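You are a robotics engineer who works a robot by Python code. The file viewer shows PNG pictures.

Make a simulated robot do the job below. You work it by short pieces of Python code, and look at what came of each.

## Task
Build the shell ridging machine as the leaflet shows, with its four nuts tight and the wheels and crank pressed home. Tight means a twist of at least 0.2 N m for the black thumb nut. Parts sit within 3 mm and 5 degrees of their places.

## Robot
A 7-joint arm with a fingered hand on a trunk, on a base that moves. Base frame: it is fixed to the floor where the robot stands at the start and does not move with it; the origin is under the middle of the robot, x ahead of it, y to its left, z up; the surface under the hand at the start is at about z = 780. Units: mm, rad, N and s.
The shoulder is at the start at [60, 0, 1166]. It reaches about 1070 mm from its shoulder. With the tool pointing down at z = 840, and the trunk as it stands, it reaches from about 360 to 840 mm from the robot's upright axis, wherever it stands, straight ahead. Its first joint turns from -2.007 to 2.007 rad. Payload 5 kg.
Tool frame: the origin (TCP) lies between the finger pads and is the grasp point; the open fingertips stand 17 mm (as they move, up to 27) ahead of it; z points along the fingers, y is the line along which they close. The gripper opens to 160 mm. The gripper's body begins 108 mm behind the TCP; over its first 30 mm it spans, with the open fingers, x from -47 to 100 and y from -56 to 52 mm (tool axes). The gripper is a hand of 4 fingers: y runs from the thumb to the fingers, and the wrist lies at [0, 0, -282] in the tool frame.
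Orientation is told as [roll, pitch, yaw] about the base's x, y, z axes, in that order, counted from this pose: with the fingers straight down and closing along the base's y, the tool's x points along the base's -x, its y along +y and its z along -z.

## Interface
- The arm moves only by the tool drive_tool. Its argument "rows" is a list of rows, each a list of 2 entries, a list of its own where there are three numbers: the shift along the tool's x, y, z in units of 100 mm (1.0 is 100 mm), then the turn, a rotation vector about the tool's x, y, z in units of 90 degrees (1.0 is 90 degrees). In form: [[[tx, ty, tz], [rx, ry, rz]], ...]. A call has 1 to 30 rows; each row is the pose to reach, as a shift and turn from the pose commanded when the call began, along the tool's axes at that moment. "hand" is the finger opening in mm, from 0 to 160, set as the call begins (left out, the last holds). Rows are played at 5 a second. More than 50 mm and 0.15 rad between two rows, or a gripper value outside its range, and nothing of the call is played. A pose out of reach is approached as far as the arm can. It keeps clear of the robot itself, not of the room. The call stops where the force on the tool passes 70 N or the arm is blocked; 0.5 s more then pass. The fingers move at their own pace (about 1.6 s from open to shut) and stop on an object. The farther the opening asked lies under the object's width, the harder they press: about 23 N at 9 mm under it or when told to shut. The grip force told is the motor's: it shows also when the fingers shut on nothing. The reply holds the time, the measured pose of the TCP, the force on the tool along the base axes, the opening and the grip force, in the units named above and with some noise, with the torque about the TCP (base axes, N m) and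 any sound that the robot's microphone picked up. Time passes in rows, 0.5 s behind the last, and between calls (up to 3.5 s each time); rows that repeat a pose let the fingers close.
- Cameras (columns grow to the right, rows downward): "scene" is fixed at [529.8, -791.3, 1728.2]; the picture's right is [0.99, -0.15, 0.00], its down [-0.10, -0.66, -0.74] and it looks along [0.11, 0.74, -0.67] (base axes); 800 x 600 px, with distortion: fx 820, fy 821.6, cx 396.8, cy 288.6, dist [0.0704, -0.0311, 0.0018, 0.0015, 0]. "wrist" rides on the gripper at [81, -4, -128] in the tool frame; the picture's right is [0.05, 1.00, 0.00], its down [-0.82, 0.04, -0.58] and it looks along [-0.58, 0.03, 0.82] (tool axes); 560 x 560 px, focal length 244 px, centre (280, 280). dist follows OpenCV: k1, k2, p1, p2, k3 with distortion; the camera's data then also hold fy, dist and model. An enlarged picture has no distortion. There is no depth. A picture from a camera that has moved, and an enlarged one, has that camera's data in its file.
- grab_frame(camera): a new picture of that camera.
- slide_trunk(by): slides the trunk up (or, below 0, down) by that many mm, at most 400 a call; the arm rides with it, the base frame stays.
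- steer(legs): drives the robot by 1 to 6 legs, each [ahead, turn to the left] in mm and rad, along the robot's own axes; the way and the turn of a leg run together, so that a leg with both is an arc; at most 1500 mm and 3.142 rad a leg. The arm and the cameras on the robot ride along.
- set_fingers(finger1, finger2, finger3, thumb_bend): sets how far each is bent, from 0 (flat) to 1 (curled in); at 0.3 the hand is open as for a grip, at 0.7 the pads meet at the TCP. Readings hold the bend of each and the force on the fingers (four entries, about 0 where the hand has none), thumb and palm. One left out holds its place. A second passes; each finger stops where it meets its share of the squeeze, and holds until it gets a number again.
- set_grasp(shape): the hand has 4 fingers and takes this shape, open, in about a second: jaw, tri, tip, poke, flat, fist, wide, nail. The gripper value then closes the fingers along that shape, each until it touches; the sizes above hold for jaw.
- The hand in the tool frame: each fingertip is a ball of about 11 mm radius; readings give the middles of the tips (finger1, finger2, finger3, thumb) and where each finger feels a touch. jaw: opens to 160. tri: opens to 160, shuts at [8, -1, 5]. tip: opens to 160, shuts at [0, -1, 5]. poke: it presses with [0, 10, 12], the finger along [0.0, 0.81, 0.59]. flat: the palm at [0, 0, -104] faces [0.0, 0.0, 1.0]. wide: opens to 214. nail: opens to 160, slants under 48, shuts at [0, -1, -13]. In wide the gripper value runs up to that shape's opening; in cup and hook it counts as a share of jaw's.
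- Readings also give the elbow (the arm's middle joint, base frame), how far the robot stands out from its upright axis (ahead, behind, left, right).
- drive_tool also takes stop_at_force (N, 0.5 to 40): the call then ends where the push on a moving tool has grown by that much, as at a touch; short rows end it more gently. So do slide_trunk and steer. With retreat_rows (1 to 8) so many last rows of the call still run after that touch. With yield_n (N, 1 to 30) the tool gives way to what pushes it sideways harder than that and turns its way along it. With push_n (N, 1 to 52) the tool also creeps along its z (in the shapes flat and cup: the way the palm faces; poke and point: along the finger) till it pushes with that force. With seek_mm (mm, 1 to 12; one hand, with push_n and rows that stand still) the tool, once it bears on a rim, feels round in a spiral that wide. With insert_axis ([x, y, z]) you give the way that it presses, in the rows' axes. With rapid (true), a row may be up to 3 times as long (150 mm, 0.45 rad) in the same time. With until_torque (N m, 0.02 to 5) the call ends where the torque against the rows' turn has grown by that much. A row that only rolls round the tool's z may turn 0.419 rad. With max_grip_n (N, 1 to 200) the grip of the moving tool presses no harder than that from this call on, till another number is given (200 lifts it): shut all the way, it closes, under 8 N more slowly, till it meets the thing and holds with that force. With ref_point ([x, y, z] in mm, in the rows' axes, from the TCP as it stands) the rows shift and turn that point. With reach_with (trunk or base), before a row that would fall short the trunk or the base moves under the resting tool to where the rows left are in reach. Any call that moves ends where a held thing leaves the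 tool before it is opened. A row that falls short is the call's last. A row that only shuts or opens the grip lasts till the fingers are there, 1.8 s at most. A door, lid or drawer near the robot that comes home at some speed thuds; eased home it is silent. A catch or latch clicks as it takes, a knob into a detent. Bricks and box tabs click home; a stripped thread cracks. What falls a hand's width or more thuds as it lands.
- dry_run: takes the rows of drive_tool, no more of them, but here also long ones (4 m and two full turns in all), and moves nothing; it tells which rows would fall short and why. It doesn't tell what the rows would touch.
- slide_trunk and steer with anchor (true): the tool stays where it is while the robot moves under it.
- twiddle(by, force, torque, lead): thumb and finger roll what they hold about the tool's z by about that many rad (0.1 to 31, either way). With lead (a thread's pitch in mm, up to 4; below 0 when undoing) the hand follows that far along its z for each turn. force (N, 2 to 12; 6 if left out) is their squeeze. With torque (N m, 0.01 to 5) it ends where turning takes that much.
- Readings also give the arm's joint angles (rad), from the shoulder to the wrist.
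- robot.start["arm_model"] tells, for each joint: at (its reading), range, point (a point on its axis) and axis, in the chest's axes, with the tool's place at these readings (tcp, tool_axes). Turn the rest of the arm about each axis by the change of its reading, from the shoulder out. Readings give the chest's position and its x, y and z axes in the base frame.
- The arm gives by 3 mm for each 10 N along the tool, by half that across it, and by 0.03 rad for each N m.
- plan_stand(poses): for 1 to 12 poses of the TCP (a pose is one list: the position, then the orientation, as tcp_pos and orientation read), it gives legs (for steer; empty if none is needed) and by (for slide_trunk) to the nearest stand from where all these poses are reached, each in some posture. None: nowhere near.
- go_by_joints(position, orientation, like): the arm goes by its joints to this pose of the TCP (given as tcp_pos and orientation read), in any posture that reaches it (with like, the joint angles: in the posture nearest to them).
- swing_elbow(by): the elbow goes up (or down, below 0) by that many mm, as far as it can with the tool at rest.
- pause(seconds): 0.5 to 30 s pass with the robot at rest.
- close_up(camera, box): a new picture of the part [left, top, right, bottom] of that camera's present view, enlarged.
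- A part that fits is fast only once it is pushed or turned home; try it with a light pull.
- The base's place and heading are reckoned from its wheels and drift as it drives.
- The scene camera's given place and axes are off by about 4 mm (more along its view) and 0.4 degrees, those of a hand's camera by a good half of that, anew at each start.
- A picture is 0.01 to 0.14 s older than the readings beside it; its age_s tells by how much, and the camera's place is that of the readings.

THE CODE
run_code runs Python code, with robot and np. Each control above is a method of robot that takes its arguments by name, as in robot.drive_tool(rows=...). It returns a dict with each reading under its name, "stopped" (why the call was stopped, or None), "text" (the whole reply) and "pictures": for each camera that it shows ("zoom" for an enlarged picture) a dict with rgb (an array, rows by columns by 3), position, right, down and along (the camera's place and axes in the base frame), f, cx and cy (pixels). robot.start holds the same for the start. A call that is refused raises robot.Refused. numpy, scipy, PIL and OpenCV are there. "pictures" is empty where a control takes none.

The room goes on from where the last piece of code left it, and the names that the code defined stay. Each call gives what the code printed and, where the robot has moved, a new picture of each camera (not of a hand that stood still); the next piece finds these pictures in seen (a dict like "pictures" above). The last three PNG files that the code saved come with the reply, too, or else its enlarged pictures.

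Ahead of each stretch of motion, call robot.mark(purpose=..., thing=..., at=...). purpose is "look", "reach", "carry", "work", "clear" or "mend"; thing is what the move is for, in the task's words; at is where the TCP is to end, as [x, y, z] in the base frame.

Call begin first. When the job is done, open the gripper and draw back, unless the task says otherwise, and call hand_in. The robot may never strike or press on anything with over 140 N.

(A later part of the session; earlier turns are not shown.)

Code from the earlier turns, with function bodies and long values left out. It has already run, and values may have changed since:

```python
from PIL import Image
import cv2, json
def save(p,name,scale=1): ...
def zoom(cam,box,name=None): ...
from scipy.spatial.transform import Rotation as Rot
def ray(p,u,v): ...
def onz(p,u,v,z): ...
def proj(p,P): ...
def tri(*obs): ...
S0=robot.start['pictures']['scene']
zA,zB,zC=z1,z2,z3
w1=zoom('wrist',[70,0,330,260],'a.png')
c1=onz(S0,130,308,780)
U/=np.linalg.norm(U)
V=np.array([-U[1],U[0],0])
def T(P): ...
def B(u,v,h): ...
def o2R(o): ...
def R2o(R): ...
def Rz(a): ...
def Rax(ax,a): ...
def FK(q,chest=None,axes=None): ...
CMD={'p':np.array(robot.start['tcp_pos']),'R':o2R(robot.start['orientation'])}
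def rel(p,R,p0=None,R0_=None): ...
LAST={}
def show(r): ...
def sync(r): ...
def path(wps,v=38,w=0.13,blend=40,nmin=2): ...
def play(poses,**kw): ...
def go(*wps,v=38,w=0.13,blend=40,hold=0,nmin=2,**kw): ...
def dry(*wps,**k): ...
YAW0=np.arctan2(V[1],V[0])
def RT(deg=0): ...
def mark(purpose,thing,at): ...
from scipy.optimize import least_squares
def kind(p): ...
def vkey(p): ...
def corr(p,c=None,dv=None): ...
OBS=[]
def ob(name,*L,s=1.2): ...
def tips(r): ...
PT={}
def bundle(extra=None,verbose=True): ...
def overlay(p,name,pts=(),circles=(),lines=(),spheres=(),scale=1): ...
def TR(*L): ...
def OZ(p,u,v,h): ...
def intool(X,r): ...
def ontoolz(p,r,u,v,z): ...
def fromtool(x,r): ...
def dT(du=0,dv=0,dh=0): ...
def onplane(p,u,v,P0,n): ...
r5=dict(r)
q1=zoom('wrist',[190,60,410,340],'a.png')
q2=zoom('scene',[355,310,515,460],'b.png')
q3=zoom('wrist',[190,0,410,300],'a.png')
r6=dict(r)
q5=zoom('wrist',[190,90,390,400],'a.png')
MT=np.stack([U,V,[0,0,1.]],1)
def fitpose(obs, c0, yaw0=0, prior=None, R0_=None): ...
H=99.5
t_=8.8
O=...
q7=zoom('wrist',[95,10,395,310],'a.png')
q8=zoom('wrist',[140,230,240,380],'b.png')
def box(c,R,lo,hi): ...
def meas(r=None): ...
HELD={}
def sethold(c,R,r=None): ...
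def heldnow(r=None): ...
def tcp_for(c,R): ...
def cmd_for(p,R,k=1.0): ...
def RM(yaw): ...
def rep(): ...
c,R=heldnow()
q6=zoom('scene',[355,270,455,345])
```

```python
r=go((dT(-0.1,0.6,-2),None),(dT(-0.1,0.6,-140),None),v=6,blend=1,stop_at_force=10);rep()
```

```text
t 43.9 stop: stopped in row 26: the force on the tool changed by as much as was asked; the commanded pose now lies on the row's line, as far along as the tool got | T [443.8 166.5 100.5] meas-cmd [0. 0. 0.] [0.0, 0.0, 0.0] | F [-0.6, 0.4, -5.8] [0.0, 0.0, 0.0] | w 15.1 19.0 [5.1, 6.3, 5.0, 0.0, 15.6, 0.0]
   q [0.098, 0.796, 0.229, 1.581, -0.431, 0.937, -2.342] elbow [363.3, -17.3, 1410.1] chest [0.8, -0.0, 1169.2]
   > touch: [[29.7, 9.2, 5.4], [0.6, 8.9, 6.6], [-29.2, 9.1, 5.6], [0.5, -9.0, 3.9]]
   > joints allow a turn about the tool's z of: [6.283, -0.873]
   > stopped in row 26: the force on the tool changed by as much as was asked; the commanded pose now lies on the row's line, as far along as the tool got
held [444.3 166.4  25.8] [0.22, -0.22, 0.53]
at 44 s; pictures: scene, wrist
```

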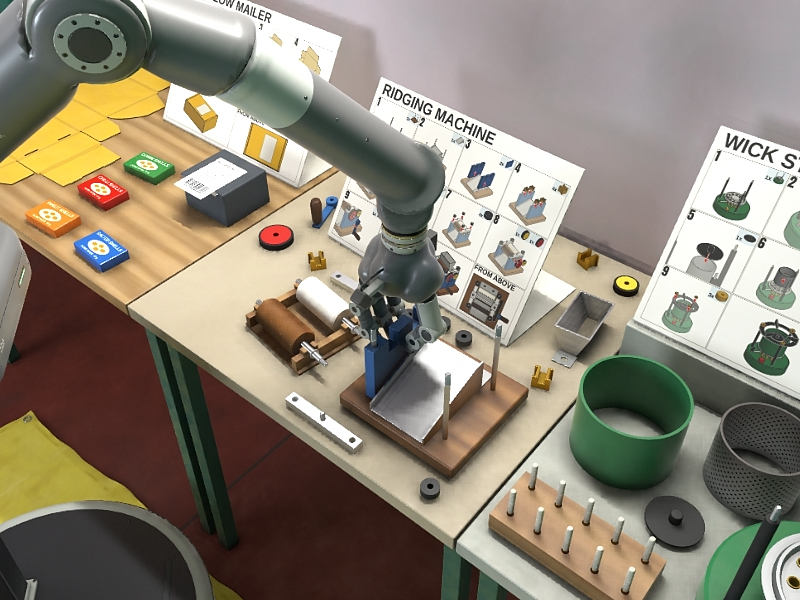

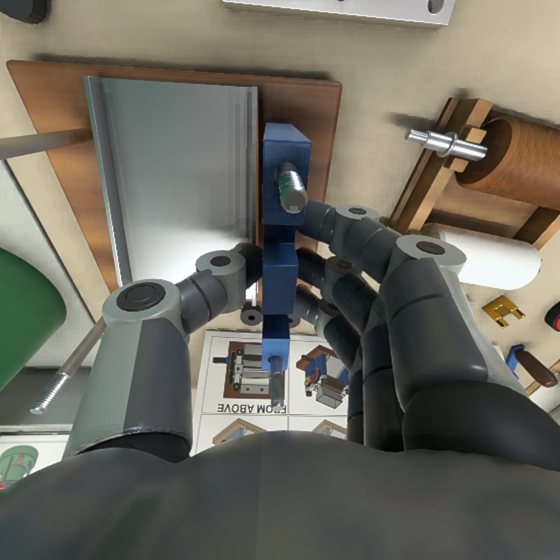

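```python
mark('clear','side plate',B(430,166,300))
p=CMD['p'].copy()
r=play([(p,CMD['R'])]*2+path([(B(443.5,166.5,190),None),(B(400,150,330),RT(-10))],v=40,blend=40),hand=50)
print(r['stands out'],r['robot x, y, heading'])
k1=zoom('scene',[100,330,340,600],'a.png')
k2=zoom('scene',[400,480,560,600],'b.png')
k3=zoom('scene',[340,280,520,460],'c.png')
```

```text
t 47.4 stop: None | T [398.3 150.5 331.7] meas-cmd [-0.8  1.6  1.7] [-0.02, -0.08, 0.11] | F [-0.8, -0.1, 0.1] [-0.02, 0.05, 0.03] | w 50.0 0.1 [0.0, 0.0, 0.0, 0.0, 0.0, 0.0]
   q [0.066, 0.398, 0.25, 1.583, -0.497, 1.384, -2.302] elbow [245.4, -0.6, 1507.3] chest [0.5, -0.0, 1169.3]
   > joints allow a turn about the tool's z of: [6.283, -0.873]
[675.0, 302.0, 345.0, 345.0] [-0.5, -1.7, -0.0]
at 47 s; pictures: scene, wrist, a.png, b.png, c.png
```

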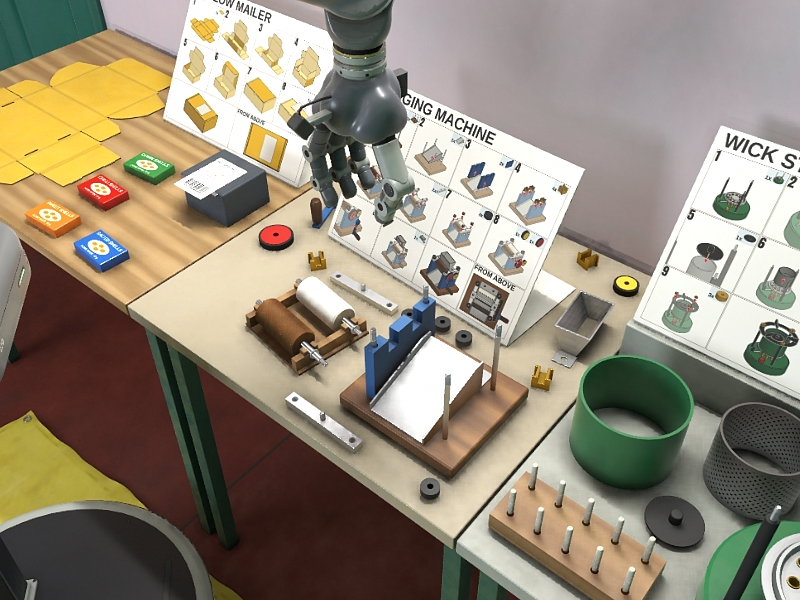

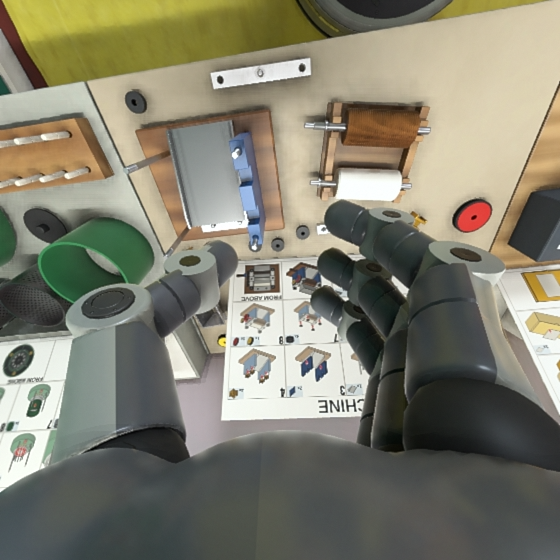

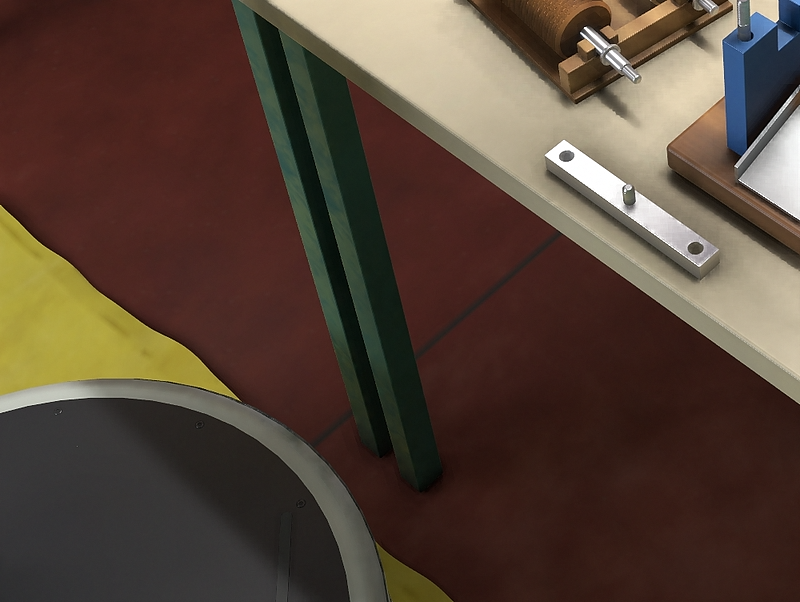

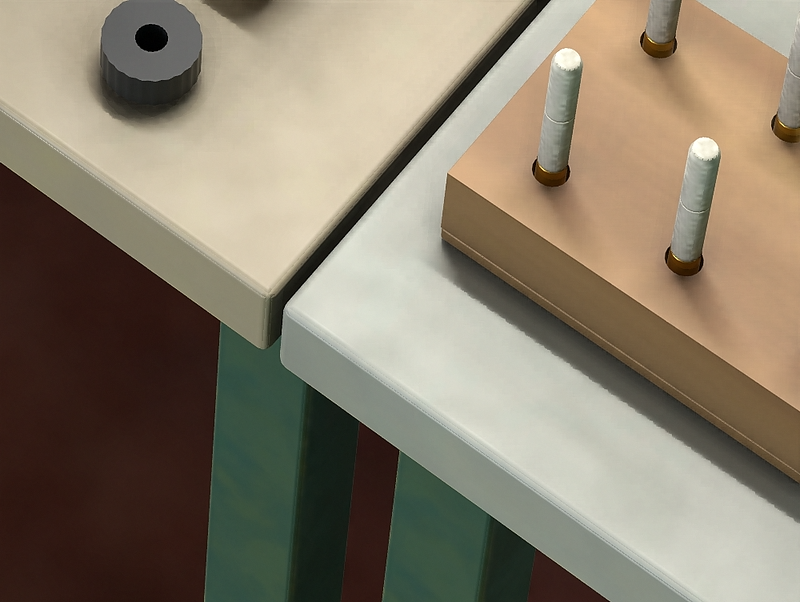

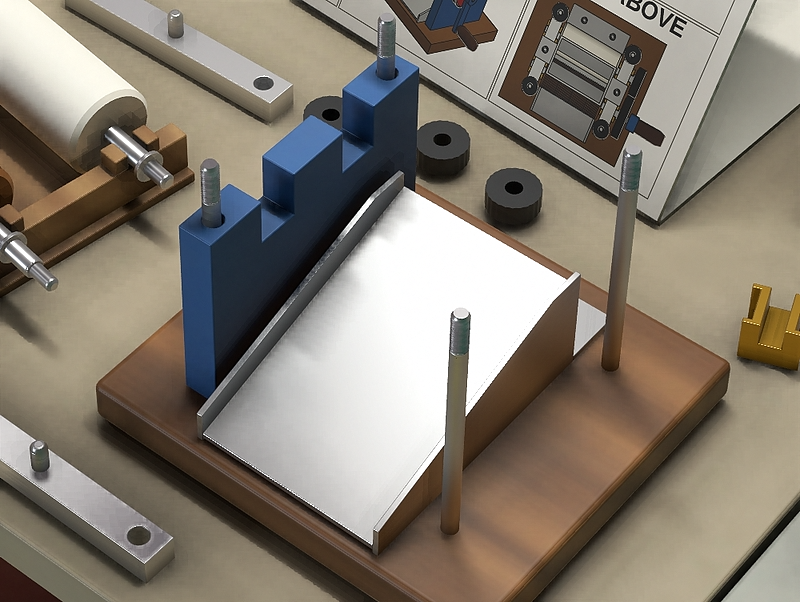

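```python
W3=seen['wrist']
print('leg',OZ(k1,420,492,-780),OZ(k1,442,475,-780),OZ(k1,398,478,-780))
for z in (220,250,280,310):
    a=[onz(corr(k1),u,v,z)[:2] for u,v in [(0,397),(130,379),(250,404),(340,472),(386,600)]]+[onz(corr(q1),u,v,z)[:2] for u,v in [(0,243),(100,200),(160,120),(186,20)]]
    print(z,np.round([np.linalg.norm(x) for x in a]),np.round([np.degrees(np.arctan2(x[1],x[0])) for x in a]))
lf=zoom('wrist',[150,280,370,440],'a.png')
l2=zoom('scene',[540,140,760,380],'b.png')
```

```text
leg [  22.4   44.  -780. ] [  25.    71.9 -780. ] [  -7.5   40.  -780. ]
220 [319. 315. 311. 307. 295. 304. 290. 299. 311.] [103.  81.  59.  36.   9. -48. -12.  16.  38.]
250 [295. 295. 298. 300. 298. 297. 291. 302. 314.] [102.  79.  55.  32.   6. -46. -10.  17.  38.]
280 [271. 276. 285. 295. 301. 290. 292. 306. 317.] [100.  76.  52.  29.   3. -43.  -9.  17.  37.]
310 [247. 257. 274. 292. 305. 284. 293. 309. 320.] [ 98.  73.  48.  25.  -0. -40.  -7.  18.  37.]
at 47 s; pictures: a.png, b.png
```

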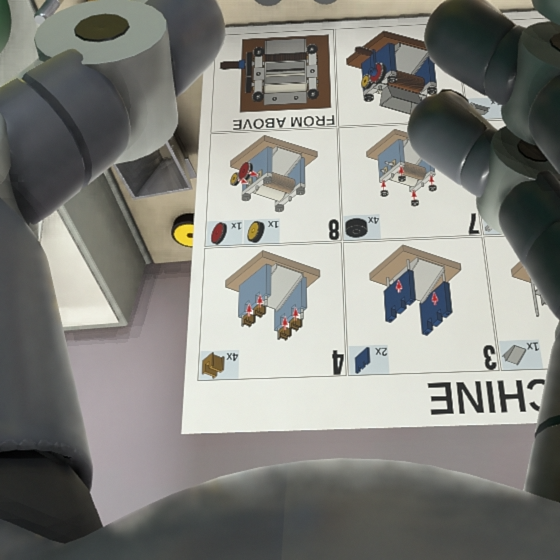

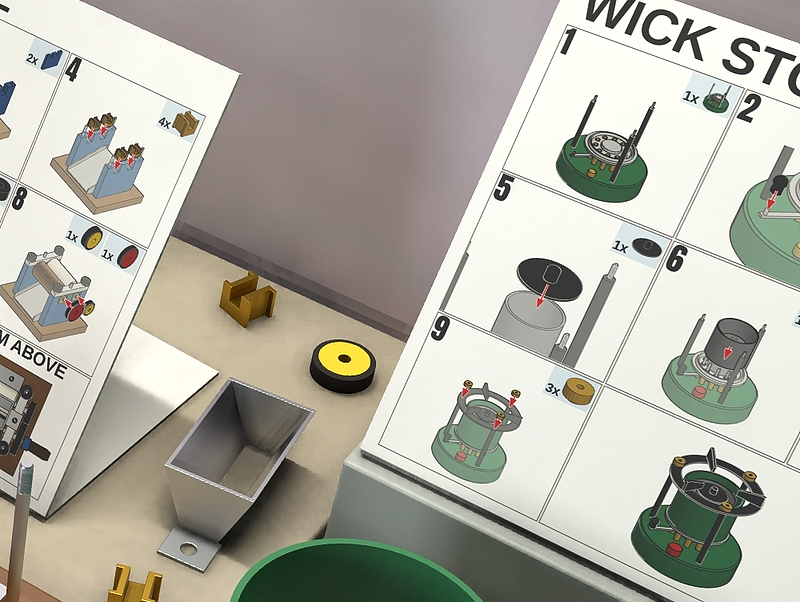

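```python
X,e=TR((lf,181,433),(l2,240,73));print('leaf top right',T(X),e);hl=X[2]-780
print('top left',OZ(S0,381,78,hl),'bottom',OZ(S0,329,232,0),OZ(l2,47,518,0),'foot',OZ(l2,218,372,0))
print('table back edge',OZ(l2,175,236,-1.5),OZ(l2,403,343,-1.5),OZ(lf,150,264,-1.5),OZ(lf,190,262,-1.5))
print('leaf2 corner',OZ(l2,361,447,80),OZ(l2,345,460,80))
for z in (850,900,950,1000,1100,1200,1300): print(z,proj(corr(S0),[[60,345,z],[120,200,z],[130,100,z]]).round().tolist())
def sim(legs,x=np.array([0.,0]),th=0.):
    P=[]
    for d,a in legs:
        for i in range(50):
            th+=a/100;x=x+d/50*np.array([np.cos(th),np.sin(th)]);th+=a/100;P.append(T([*x,0])[:2])
    return np.array(P),th
for legs in ([[110,-0.85],[285,1.566]],[[60,-0.8],[330,1.516]],[[0,-0.6],[120,0],[250,1.316]],[[70,-0.85],[325,1.566]]):
    P,th=sim(legs);print(legs,P[-1],np.degrees(th-YAW0),min(np.linalg.norm(P-[40,35],axis=1)),min(np.linalg.norm(P-[610,35],axis=1)))
```

```text
leaf top right [535.6 480.5 263.6] [0.06, 0.06]
top left [116.3 502.  263.6] bottom [101.1 363.4   0. ] [527.5 331.4   0. ] foot [537.9 521.9   0. ]
table back edge [433.6 634.3  -1.5] [620.1 632.5  -1.5] [666.6 636.8  -1.5] [619.7 638.8  -1.5]
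leaf2 corner [677.7 433.6  80. ] [675.8 417.3  80. ]
850 [[15.0, 262.0], [38.0, 318.0], [34.0, 365.0]]
900 [[5.0, 238.0], [28.0, 294.0], [23.0, 341.0]]
950 [[-5.0, 213.0], [18.0, 269.0], [12.0, 315.0]]
1000 [[-16.0, 187.0], [7.0, 241.0], [-1.0, 287.0]]
1100 [[-41.0, 129.0], [-18.0, 182.0], [-27.0, 227.0]]
1200 [[-68.0, 64.0], [-47.0, 115.0], [-58.0, 158.0]]
1300 [[-99.0, -9.0], [-79.0, 38.0], [-94.0, 78.0]]
[[110, -0.85], [285, 1.566]] [ 325.5 -135.3] 0.019421018501534052 332.4232023093689 331.5538731739001
[[60, -0.8], [330, 1.516]] [ 305.6 -118.7] 0.01942101850130505 306.87746228874977 341.0128355735113
[[0, -0.6], [120, 0], [250, 1.316]] [ 305.6 -147.7] 0.019421018501330496 322.33441341532415 355.0056945813036
[[70, -0.85], [325, 1.566]] [ 315.6 -125.9] 0.019421018501534052 319.170042814276 335.4581089414013
at 47 s; pictures: none, as the robot has not moved
```

```python
legs=[[125,-0.88],[255,1.596]]
P,th=sim(legs);print(P[-1],np.degrees(th-YAW0),min(np.linalg.norm(P-[40,35],axis=1)),min(np.linalg.norm(P-[610,35],axis=1)))
mark('reach','second side plate',B(340,440,440))
r=robot.slide_trunk(by=110);sync(r);show(r)
r=robot.steer(legs=legs);sync(r);show(r)
print(r['robot x, y, heading'],T([*r['robot x, y, heading'][:2],0]),r['stands out'])
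```

```text
[ 321.9 -153.2] 0.019421018501273247 338.9924442385161 344.12339039195524
t 49.3 stop: None | T [399.3 150.4 440.8] meas-cmd [0. 0. 0.] [0.0, 0.0, 0.0] | F [-0.2, -0.2, 0.6] [0.0, -0.01, 0.0] | w 50.0 0.0 [0.0, 0.0, 0.1, 0.0, 0.0, 0.0]
   q [0.056, 0.4, 0.237, 1.583, -0.492, 1.384, -2.306] elbow [246.7, -0.4, 1618.7] chest [-0.9, -1.3, 1277.8]
t 56.1 stop: None | T [211.7 474.6 440.8] meas-cmd [0. 0. 0.] [0.0, 0.0, 0.0] | F [0.3, 0.2, 0.3] [0.01, 0.02, -0.02] | w 50.1 0.0 [0.1, 0.0, 0.0, 0.0, 0.0, 0.0]
   q [0.061, 0.382, 0.239, 1.6, -0.483, 1.379, -2.302] elbow [522.0, 105.9, 1624.1] chest [355.9, -55.6, 1277.7]
   > cut short: leg 2
[347.7, -59.6, 0.78] [ 320.6 -138.5 -780. ] [676.0, 302.0, 345.0, 345.0]
at 56 s; pictures: scene, wrist
```

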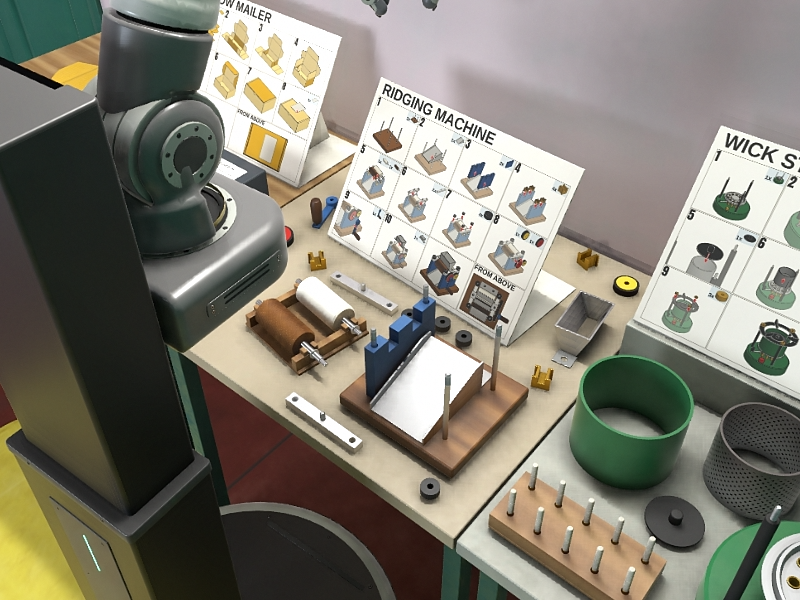

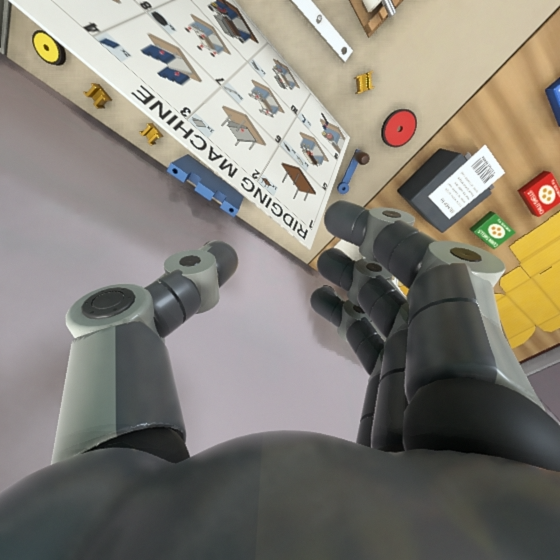

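```python
print(LAST['text']);r7=dict(LAST);W4=seen['wrist']
m1=zoom('wrist',[20,10,260,250],'a.png')
m2=zoom('wrist',[270,0,470,200],'b.png')
m3=zoom('scene',[150,400,450,600],'c.png')
```

```text
time_s: 56.1
tcp_pos: [739.0, 424.8, 1220.8]
orientation: [0.005, 0.001, 1.32]
force: [0.3, 0.2, 0.3]
ft_torque: [0.01, 0.02, -0.02]
gripper_width: 50.1
gripper_force: 0.0
shape: jaw
bend: [0.58, 0.58, 0.58, 0.58]
finger forces: [0.1, 0.0, 0.0, 0.0, 0.0, 0.0]
fingertips: [[30.7, 35.8, 6.1], [-0.1, 36.3, 6.1], [-30.2, 35.2, 5.5], [-0.2, -36.4, 4.0]]
joint angles: [0.061, 0.382, 0.239, 1.6, -0.483, 1.379, -2.302]
elbow: [522.0, 105.9, 1624.1]
trunk travel left (down, up): [-885.0, 105.0]
robot x, y, heading: [347.7, -59.6, 0.78]
stands out: [676.0, 302.0, 345.0, 345.0]
chest position: [355.9, -55.6, 1277.7]
chest axes: [[0.7092, 0.7049, -0.0051], [-0.705, 0.7093, -0.0003], [0.0034, 0.0038, 1.0]]
cut short: leg 2
at 56 s; pictures: a.png, b.png, c.png
```

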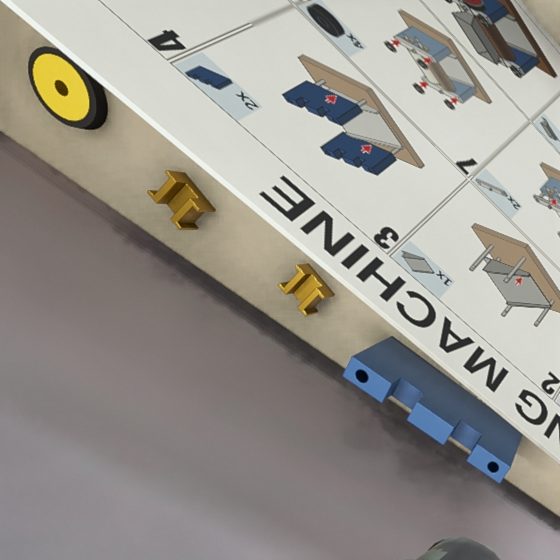

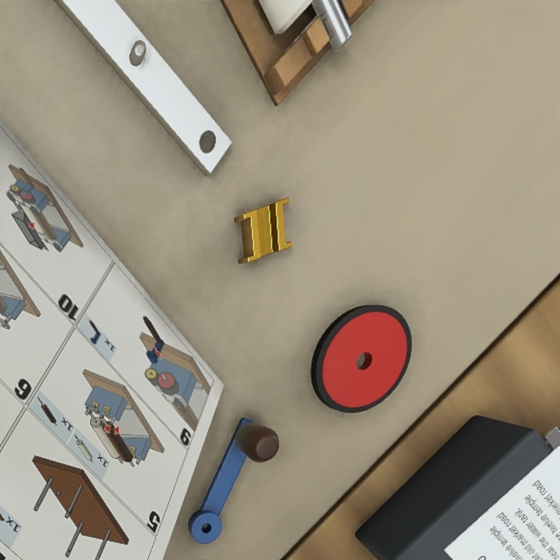

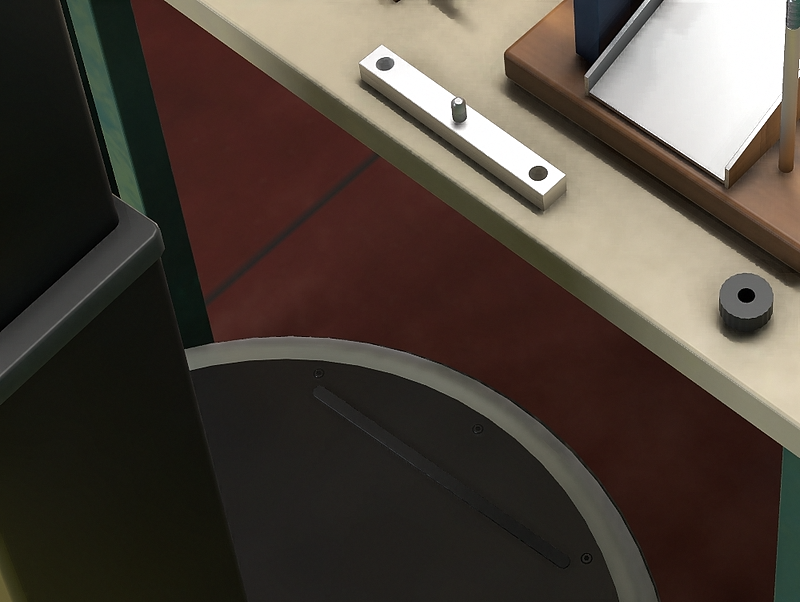

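```python
ODOS={0:np.zeros(3),1:np.zeros(3)};EP=[1]
def odo(ep,o=None):
    o=ODOS[ep] if o is None else o;Q=Rz(o[2]/1000);c0=B(400,250,0);return Q,c0-Q@c0+np.array([o[0],o[1],0])
_corr0=corr
def corr(p,c=None,dv=None,o=None):
    if p.get('fixed'): return p
    q=_corr0(p,c,dv)
    if kind(p)=='w':
        Q,d=odo(p.get('ep',0),o);q['position']=Q@q['position']+d
        for k in ('right','down','along'): q[k]=Q@q[k]
    return q
def meas(r=None):
    r=LAST if r is None else r;Q,d=odo(r.get('ep',0));return Q@np.array(r['tcp_pos'])+d,Q@o2R(r['orientation'])
def sync(r):
    r['ep']=EP[0];CMD['p'],CMD['R']=meas(r)
def show(r):
    r['ep']=EP[0];p,R=meas(r);e=MT.T@Rot.from_matrix(R@CMD['R'].T).as_rotvec()
    print('t',r['time_s'],'stop:',r['stopped'],'| T',T(p),'meas-cmd',MT.T@(p-CMD['p']),np.round(np.degrees(e),2).tolist(),'| F(uvz)',MT.T@r['force'],np.round(MT.T@r['ft_torque'],2).tolist(),'| w',r['gripper_width'],r['gripper_force'],r['finger forces'])
    print('   q',r['joint angles'],'elbow',T(r['elbow']),'chest',T(r['chest position']))
    known=('time_s','tcp_pos','orientation','force','ft_torque','gripper_width','gripper_force','shape','bend','finger forces','fingertips','joint angles','elbow','trunk travel','robot x','stands out','chest','stopped in')
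    for l in r['text'].split('\n'):
        if not l.startswith(known): print('   >',l)
    LAST.clear();LAST.update(r)
def intool(X,r=None): p,R=meas(r);return R.T@(X-p)
def fromtool(x,r=None): p,R=meas(r);return p+R@np.array(x,float)
def tips(r=None): r=LAST if r is None else r;return np.array([fromtool(t,r) for t in r['fingertips']])
def ontoolz(p,r,u,v,z):
    o,d=ray(corr(p),u,v);pp,R=meas(r);o=R.T@(o-pp);d=R.T@d;return o+d*(z-o[2])/d[2]
def zoom(cam,box,name=None):
    p=robot.close_up(camera=cam,box=box)['pictures']['zoom'];p['ep']=EP[0]
    if name: save(p,name)
    return p
def frame(cam='wrist'):
    p=robot.grab_frame(camera=cam)['pictures'][cam];p['ep']=EP[0];return p
def fitodo(obs):
    ep=EP[0];Q0,d0=odo(ep)
    f=lambda o:np.ravel([proj(corr(p,o=o),PT[n] if isinstance(n,str) else n)-[u,v] for n,p,u,v in obs])
    s=least_squares(f,ODOS[ep],loss='soft_l1',f_scale=1.5);ODOS[ep]=s.x;Q,d=odo(ep)
    CMD['p']=Q@(Q0.T@(CMD['p']-d0))+d;CMD['R']=Q@Q0.T@CMD['R']
    print('odo',s.x,'res',f(s.x).reshape(-1,2))
for p in (W4,m1,m2,r7,LAST): p['ep']=1
fitodo([('yel',m1,62,87),('barB1',m2,207,141),('barBpin',m2,139,47),('red',m2,364,361),('crankhub',m2,206,527)])
print('tcp',T(meas()[0]))
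print('plate2 holes',OZ(m1,361,375,97.5),OZ(m1,492,467,97.5),'corners',OZ(m1,343,375,97.5),OZ(m1,502,484,97.5),'bottom',OZ(m1,391,336,-1.5))
print('block4',OZ(m1,305,292,20),'block3',OZ(m1,180,203,20))
print('leaf top',OZ(m1,230,190,263),OZ(m1,540,450,263),'table back',OZ(m1,0,135,-1.5),OZ(m1,330,362,-1.5),OZ(m1,555,515,-1.5))
m4=zoom('wrist',[70,70,180,160],'a.png')
m5=zoom('wrist',[155,140,265,230],'b.png')
m6=zoom('wrist',[240,180,380,320],'c.png')
```

```text
odo [-10.4   1.5   7.9] res [[-2.7  0.6]
 [ 0.8  0.4]
 [ 0.4 -0.5]
 [-0.  -0.4]
 [-0.   1. ]]
tcp [202.  466.2 440.8]
plate2 holes [337.  590.8  97.5] [220.6 590.8  97.5] corners [347.8 599.3  97.5] [206.1 598.2  97.5] bottom [348.2 583.5  -1.5]
block4 [414.6 590.4  20. ] block3 [511.7 591.9  20. ]
leaf top [379.7 490.5 263. ] [215.6 500.9 263. ] table back [639.2 639.5  -1.5] [382.5 637.5  -1.5] [134.  633.8  -1.5]
at 56 s; pictures: a.png, b.png, c.png
```

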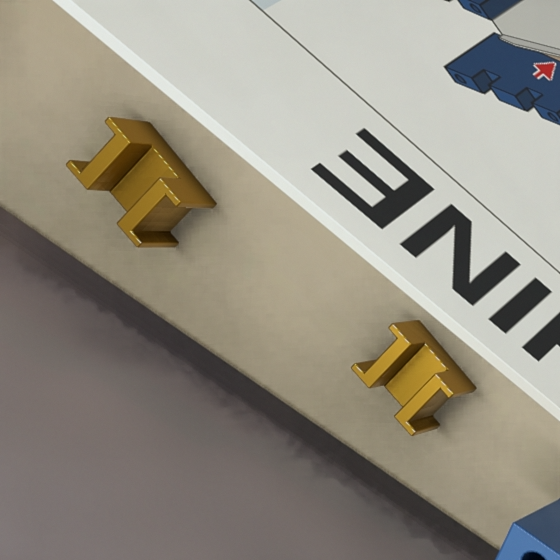

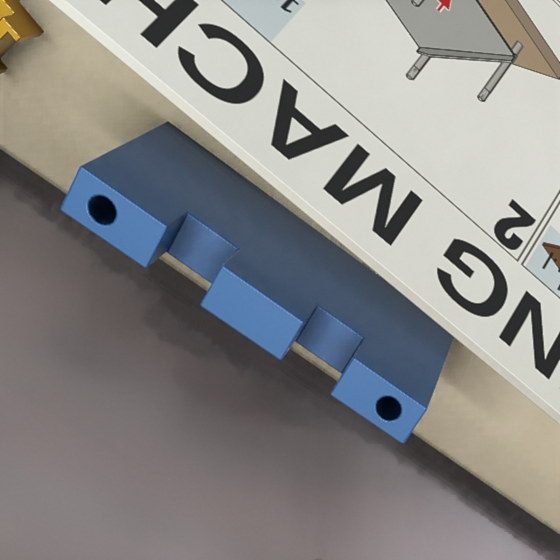

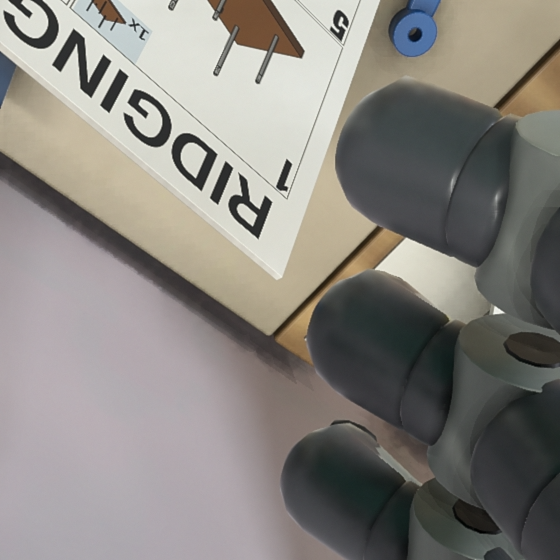

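```python
Sx=frame('scene');Wx=frame('wrist')
def rect(p,v,us,hs):
    uu,hh=np.meshgrid(us,hs);P=c1+uu[...,None]*U+v*V+hh[...,None]*np.array([0,0,1.])
    q=proj(corr(p),P.reshape(-1,3)).reshape(*uu.shape,2).astype(np.float32)
    return cv2.remap(np.asarray(p['rgb']).astype(np.float32),q[...,0],q[...,1],cv2.INTER_LINEAR)
us=np.arange(-100,700,2.);hs=np.arange(450,-60,-2.)
def enh(a,lo,hi): return np.clip((a.mean(2)-lo)/(hi-lo)*255,0,255).astype(np.uint8)
rows=[]
for v in (650,700):
    rows.append(np.hstack([enh(rect(Sx,v,us,hs),90,200),enh(rect(Wx,v,us,hs),90,200)]))
Image.fromarray(np.vstack(rows)).resize((1400,int(1400*510/800))).save('a.png')
a=zoom('scene',[400,0,800,300],'b.png');b=zoom('wrist',[0,0,300,300],'c.png')
```

```text
at 56 s; pictures: a.png, b.png, c.png
```

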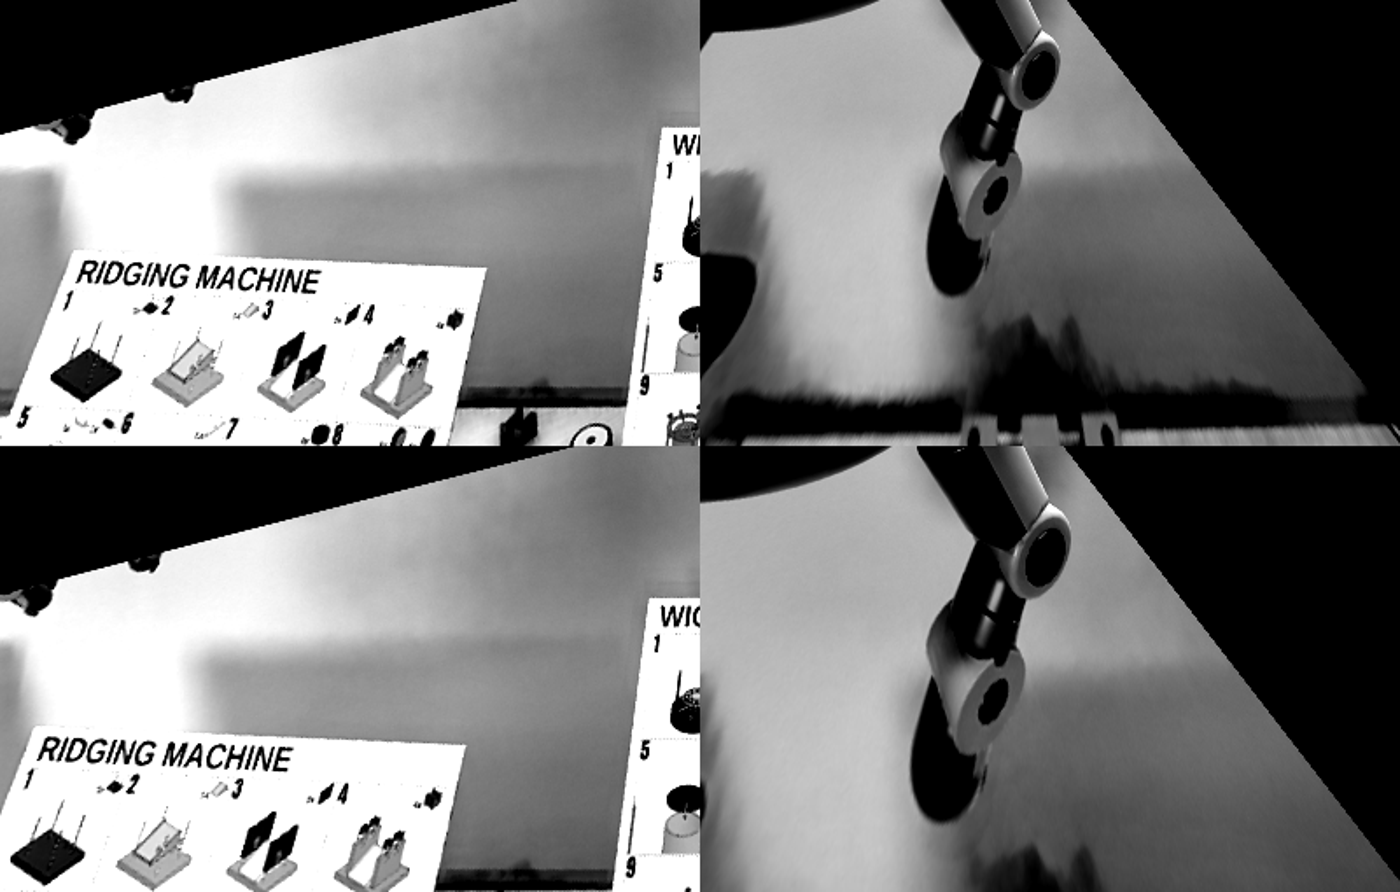

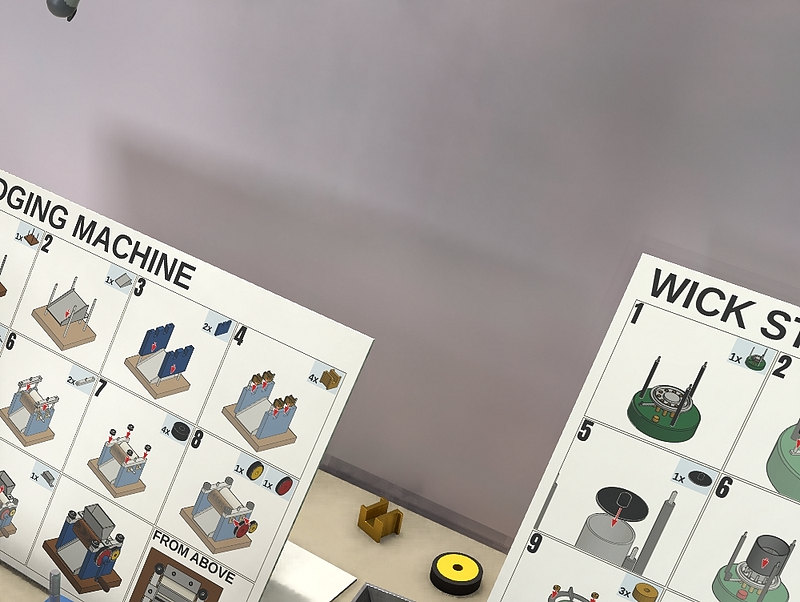

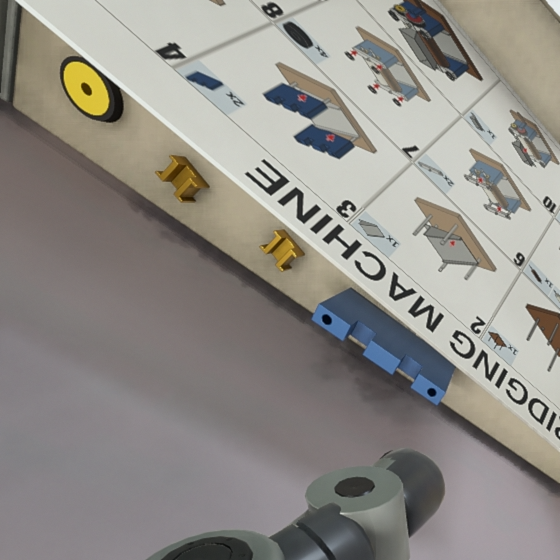

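```python
q6old=[o[1] for o in OBS if o[0]=='p1hole'][0]
for n,L in dict(f1M=((q5,536,284),(q6old,142,95)),f1D=((q5,403,217),(q6old,188,213)),thM=((q5,14,372),(q6old,480,192)),thD=((q5,154,310),(q6old,416,240))).items():
    X,e=TR(*L);print(n,intool(X,r6),e)
print(r6['fingertips'],r6['bend'],r6['gripper_width'])
import os;print(sorted(os.listdir('.'))[:200])
```

```text
f1M [ 41.9  53.1 -48. ] [0.11, 0.11]
f1D [ 41.5  36.5 -10.3] [0.07, 0.07]
thM [ 15.1 -55.8 -49.4] [0.07, 0.07]
thD [ 13.3 -31.1 -17.2] [0.24, 0.24]
[[30.4, 16.8, 5.2], [-0.4, 17.8, 6.1], [-29.2, 17.5, 5.5], [-0.8, -17.3, 2.9]] [0.67, 0.67, 0.67, 0.66] 17.2
['.link', '.mark', '.new', '.shown', 'a.png', 'b.png', 'c.png', 'now.json', 'pics', 'printed.txt']
at 56 s; pictures: none, as the robot has not moved
```

```python
L=sorted(os.listdir('pics'));print([l for l in L if 'scene' in l])
```

```text
['000_scene.json', '000_scene.png', '001_scene.json', '001_scene.png', '029_scene.json', '029_scene.png', '042_scene.json', '042_scene.png', '049_scene.json', '049_scene.png', '058_scene.json', '058_scene.png', '065_scene.json', '065_scene.png', '069_scene.json', '069_scene.png', '075_scene.json', '075_scene.png', '077_scene.json', '077_scene.png', '085_scene.json', '085_scene.png', '090_scene.json', '090_scene.png', '095_scene.json', '095_scene.png', '100_scene.json', '100_scene.png', '103_scene.json', '103_scene.png', '105_scene.json', '105_scene.png', '110_scene.json', '110_scene.png', '115_scene.json', '115_scene.png', '122_scene.json', '122_scene.png']
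at 56 s; pictures: none, as the robot has not moved
```

```python
def crop(p,box,s):
    x0,y0,x1,y1=box;q=dict(p);q['rgb']=cv2.resize(np.asarray(p['rgb'])[y0:y1,x0:x1],None,fx=s,fy=s,interpolation=cv2.INTER_CUBIC)
    q['f']=p['f']*s;q['fy']=p.get('fy',p['f'])*s;q['cx']=(p['cx']-x0+.5)*s-.5;q['cy']=(p['cy']-y0+.5)*s-.5;return q
def loadS(n): q=dict(S0);q['rgb']=np.array(Image.open('pics/%s_scene.png'%n).convert('RGB'));return q
def handmodel(r):
    p,R=meas(r);f=lambda x:p+R@np.array(x,float)
    circ=[(f([0,0,z]),R[:,2],rad) for z,rad in [(-170,33),(-200,33),(-225,43),(-282,48)]]
    lines=box(p,R,(-47,-56,-138),(50,52,-108))+box(p,R,(-66,-8,-160),(-50,8,-130))+box(p,R,(70,-20,-145),(100,14,-120))
    return dict(circles=circ,lines=lines)
overlay(crop(loadS('095'),(300,0,500,330),2.6),'a.png',**handmodel(r6))
overlay(crop(loadS('085'),(110,70,310,330),3.2),'b.png',**handmodel(r5))
overlay(crop(loadS('000'),(150,0,350,220),3.6),'c.png',**handmodel(robot.start))
```

```text
at 56 s; pictures: a.png, b.png, c.png
```

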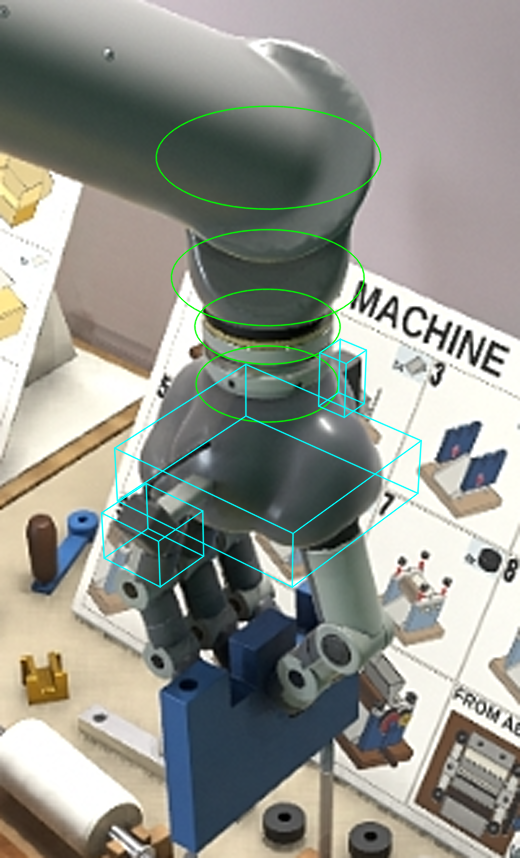

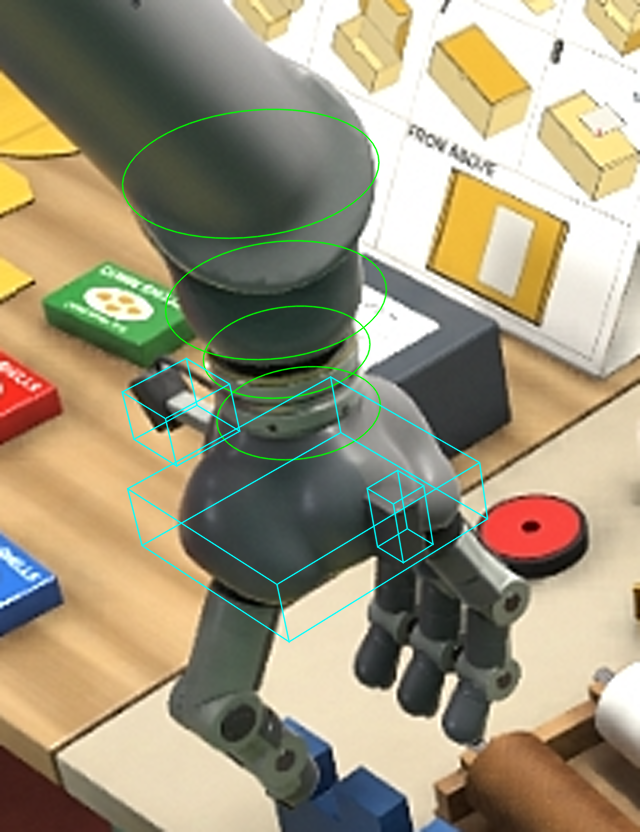

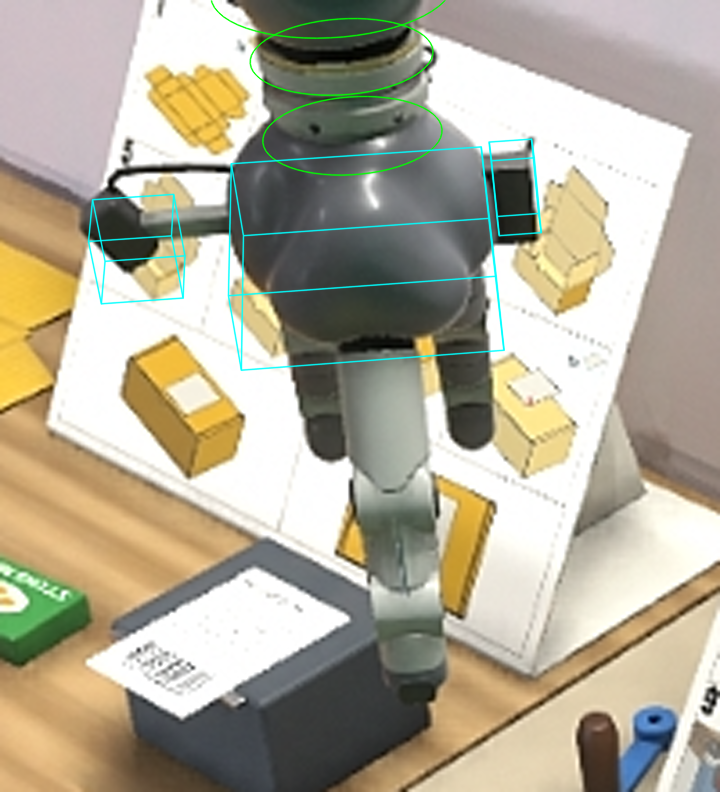

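```python
print('mailer bottom right',OZ(S0,299,186,0),'top right',[OZ(S0,342,36,h) for h in (240,263,280)],'foot',OZ(S0,354,150,0))
print('own leaflet top left',OZ(m6,278,279,263.6),T(TR((m6,278,279),(S0,381,78))[0]))
def RTt(yaw,lean=0,side=0):  # lean>0: wrist toward the front; side>0: wrist toward -U
    return Rax(V,-np.radians(side))@Rax(U,np.radians(lean))@RT(yaw)
print(MT.T@RTt(-90,10))
dry((B(85,540,335),RTt(-90,5)),(B(85,555,95),RTt(-90,9)),(B(279,570,92),RTt(-90,9)),(B(560,555,135),RTt(-90,0)),(B(560,540,330),RTt(-90,0)))
```

```text
mailer bottom right [-49.5 433.4   0. ] top right [array([-85.3, 616.1, 240. ]), array([-50.3, 580.4, 263. ]), array([-24.4, 554. , 280. ])] foot [-54.8 603.    0. ]
own leaflet top left [114.6 505.1 263.6] [113.2 505.8 261. ]
[[-1.  -0.   0. ]
 [-0.   1.   0.2]
 [-0.   0.2 -1. ]]
43 every row is in reach
at 56 s; pictures: scene, wrist
```

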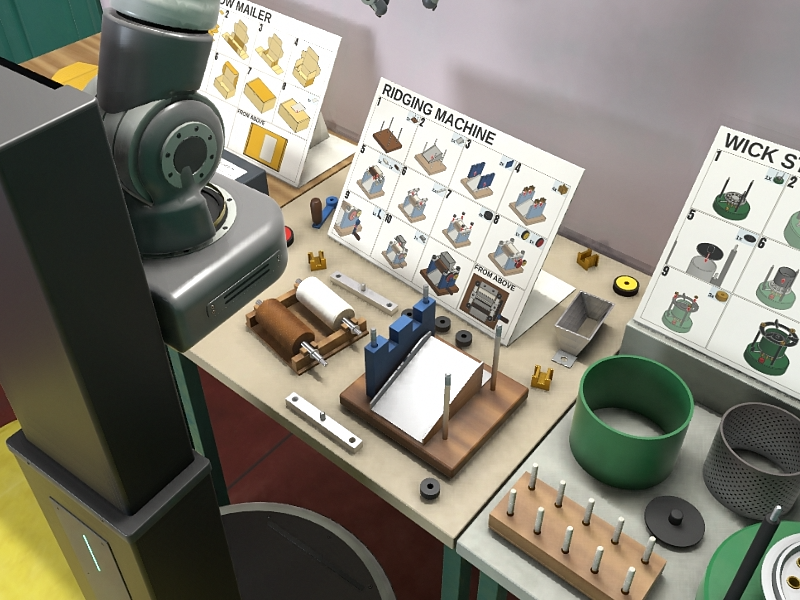

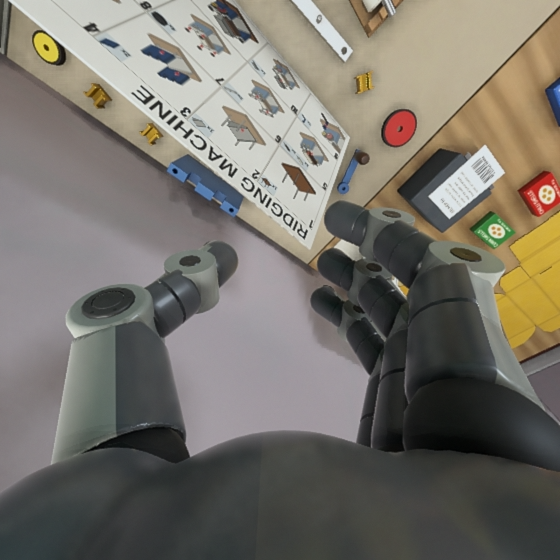

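```python
mark('reach','second side plate',B(279,572,92))
r=go((B(78,535,335),RTt(-90,6)),v=40,w=0.145)
r=robot.set_fingers(finger1=0.535,finger2=0.535,finger3=0.535,thumb_bend=0.74);show(r);print(r['fingertips'],r['bend'])
r8=dict(r);W5=frame();Sx=frame('scene')
n1=zoom('wrist',[170,60,450,340],'a.png')
n2=zoom('scene',[290,0,450,140],'b.png')
```

```text
t 60.9 stop: None | T [ 77.2 531.6 334.7] meas-cmd [-0.8 -3.4 -0.3] [-0.16, -0.06, -0.17] | F(uvz) [ 0.  -0.1  0.8] [0.02, 0.02, -0.01] | w 50.1 0.1 [0.1, 0.0, 0.1, 0.0, 0.1, 0.0]
   q [-0.429, 0.66, -0.175, 1.442, -0.215, 1.108, 0.026] elbow [198.9 161.7 779.6] chest [ 323.1 -129.9  497.8]
   > joints allow a turn about the tool's z of: [4.538, -3.316]
t 62.2 stop: None | T [ 77.1 531.5 334.6] meas-cmd [-0.9 -3.5 -0.4] [-0.16, -0.06, -0.17] | F(uvz) [ 0.2 -1.1  0.4] [0.01, 0.02, 0.0] | w 43.4 0.0 [0.0, 0.0, 0.1, 0.1, 0.1, 0.0]
   q [-0.429, 0.66, -0.175, 1.442, -0.215, 1.108, 0.026] elbow [198.9 161.7 779.6] chest [ 323.1 -129.9  497.8]
   > mean force: [0.23, 0.06, -0.16]
[[30.0, 44.0, 6.1], [0.7, 43.3, 6.3], [-29.3, 44.4, 5.1], [0.0, -5.4, -0.2]] [0.53, 0.53, 0.53, 0.73]
at 62 s; pictures: scene, wrist, a.png, b.png
```

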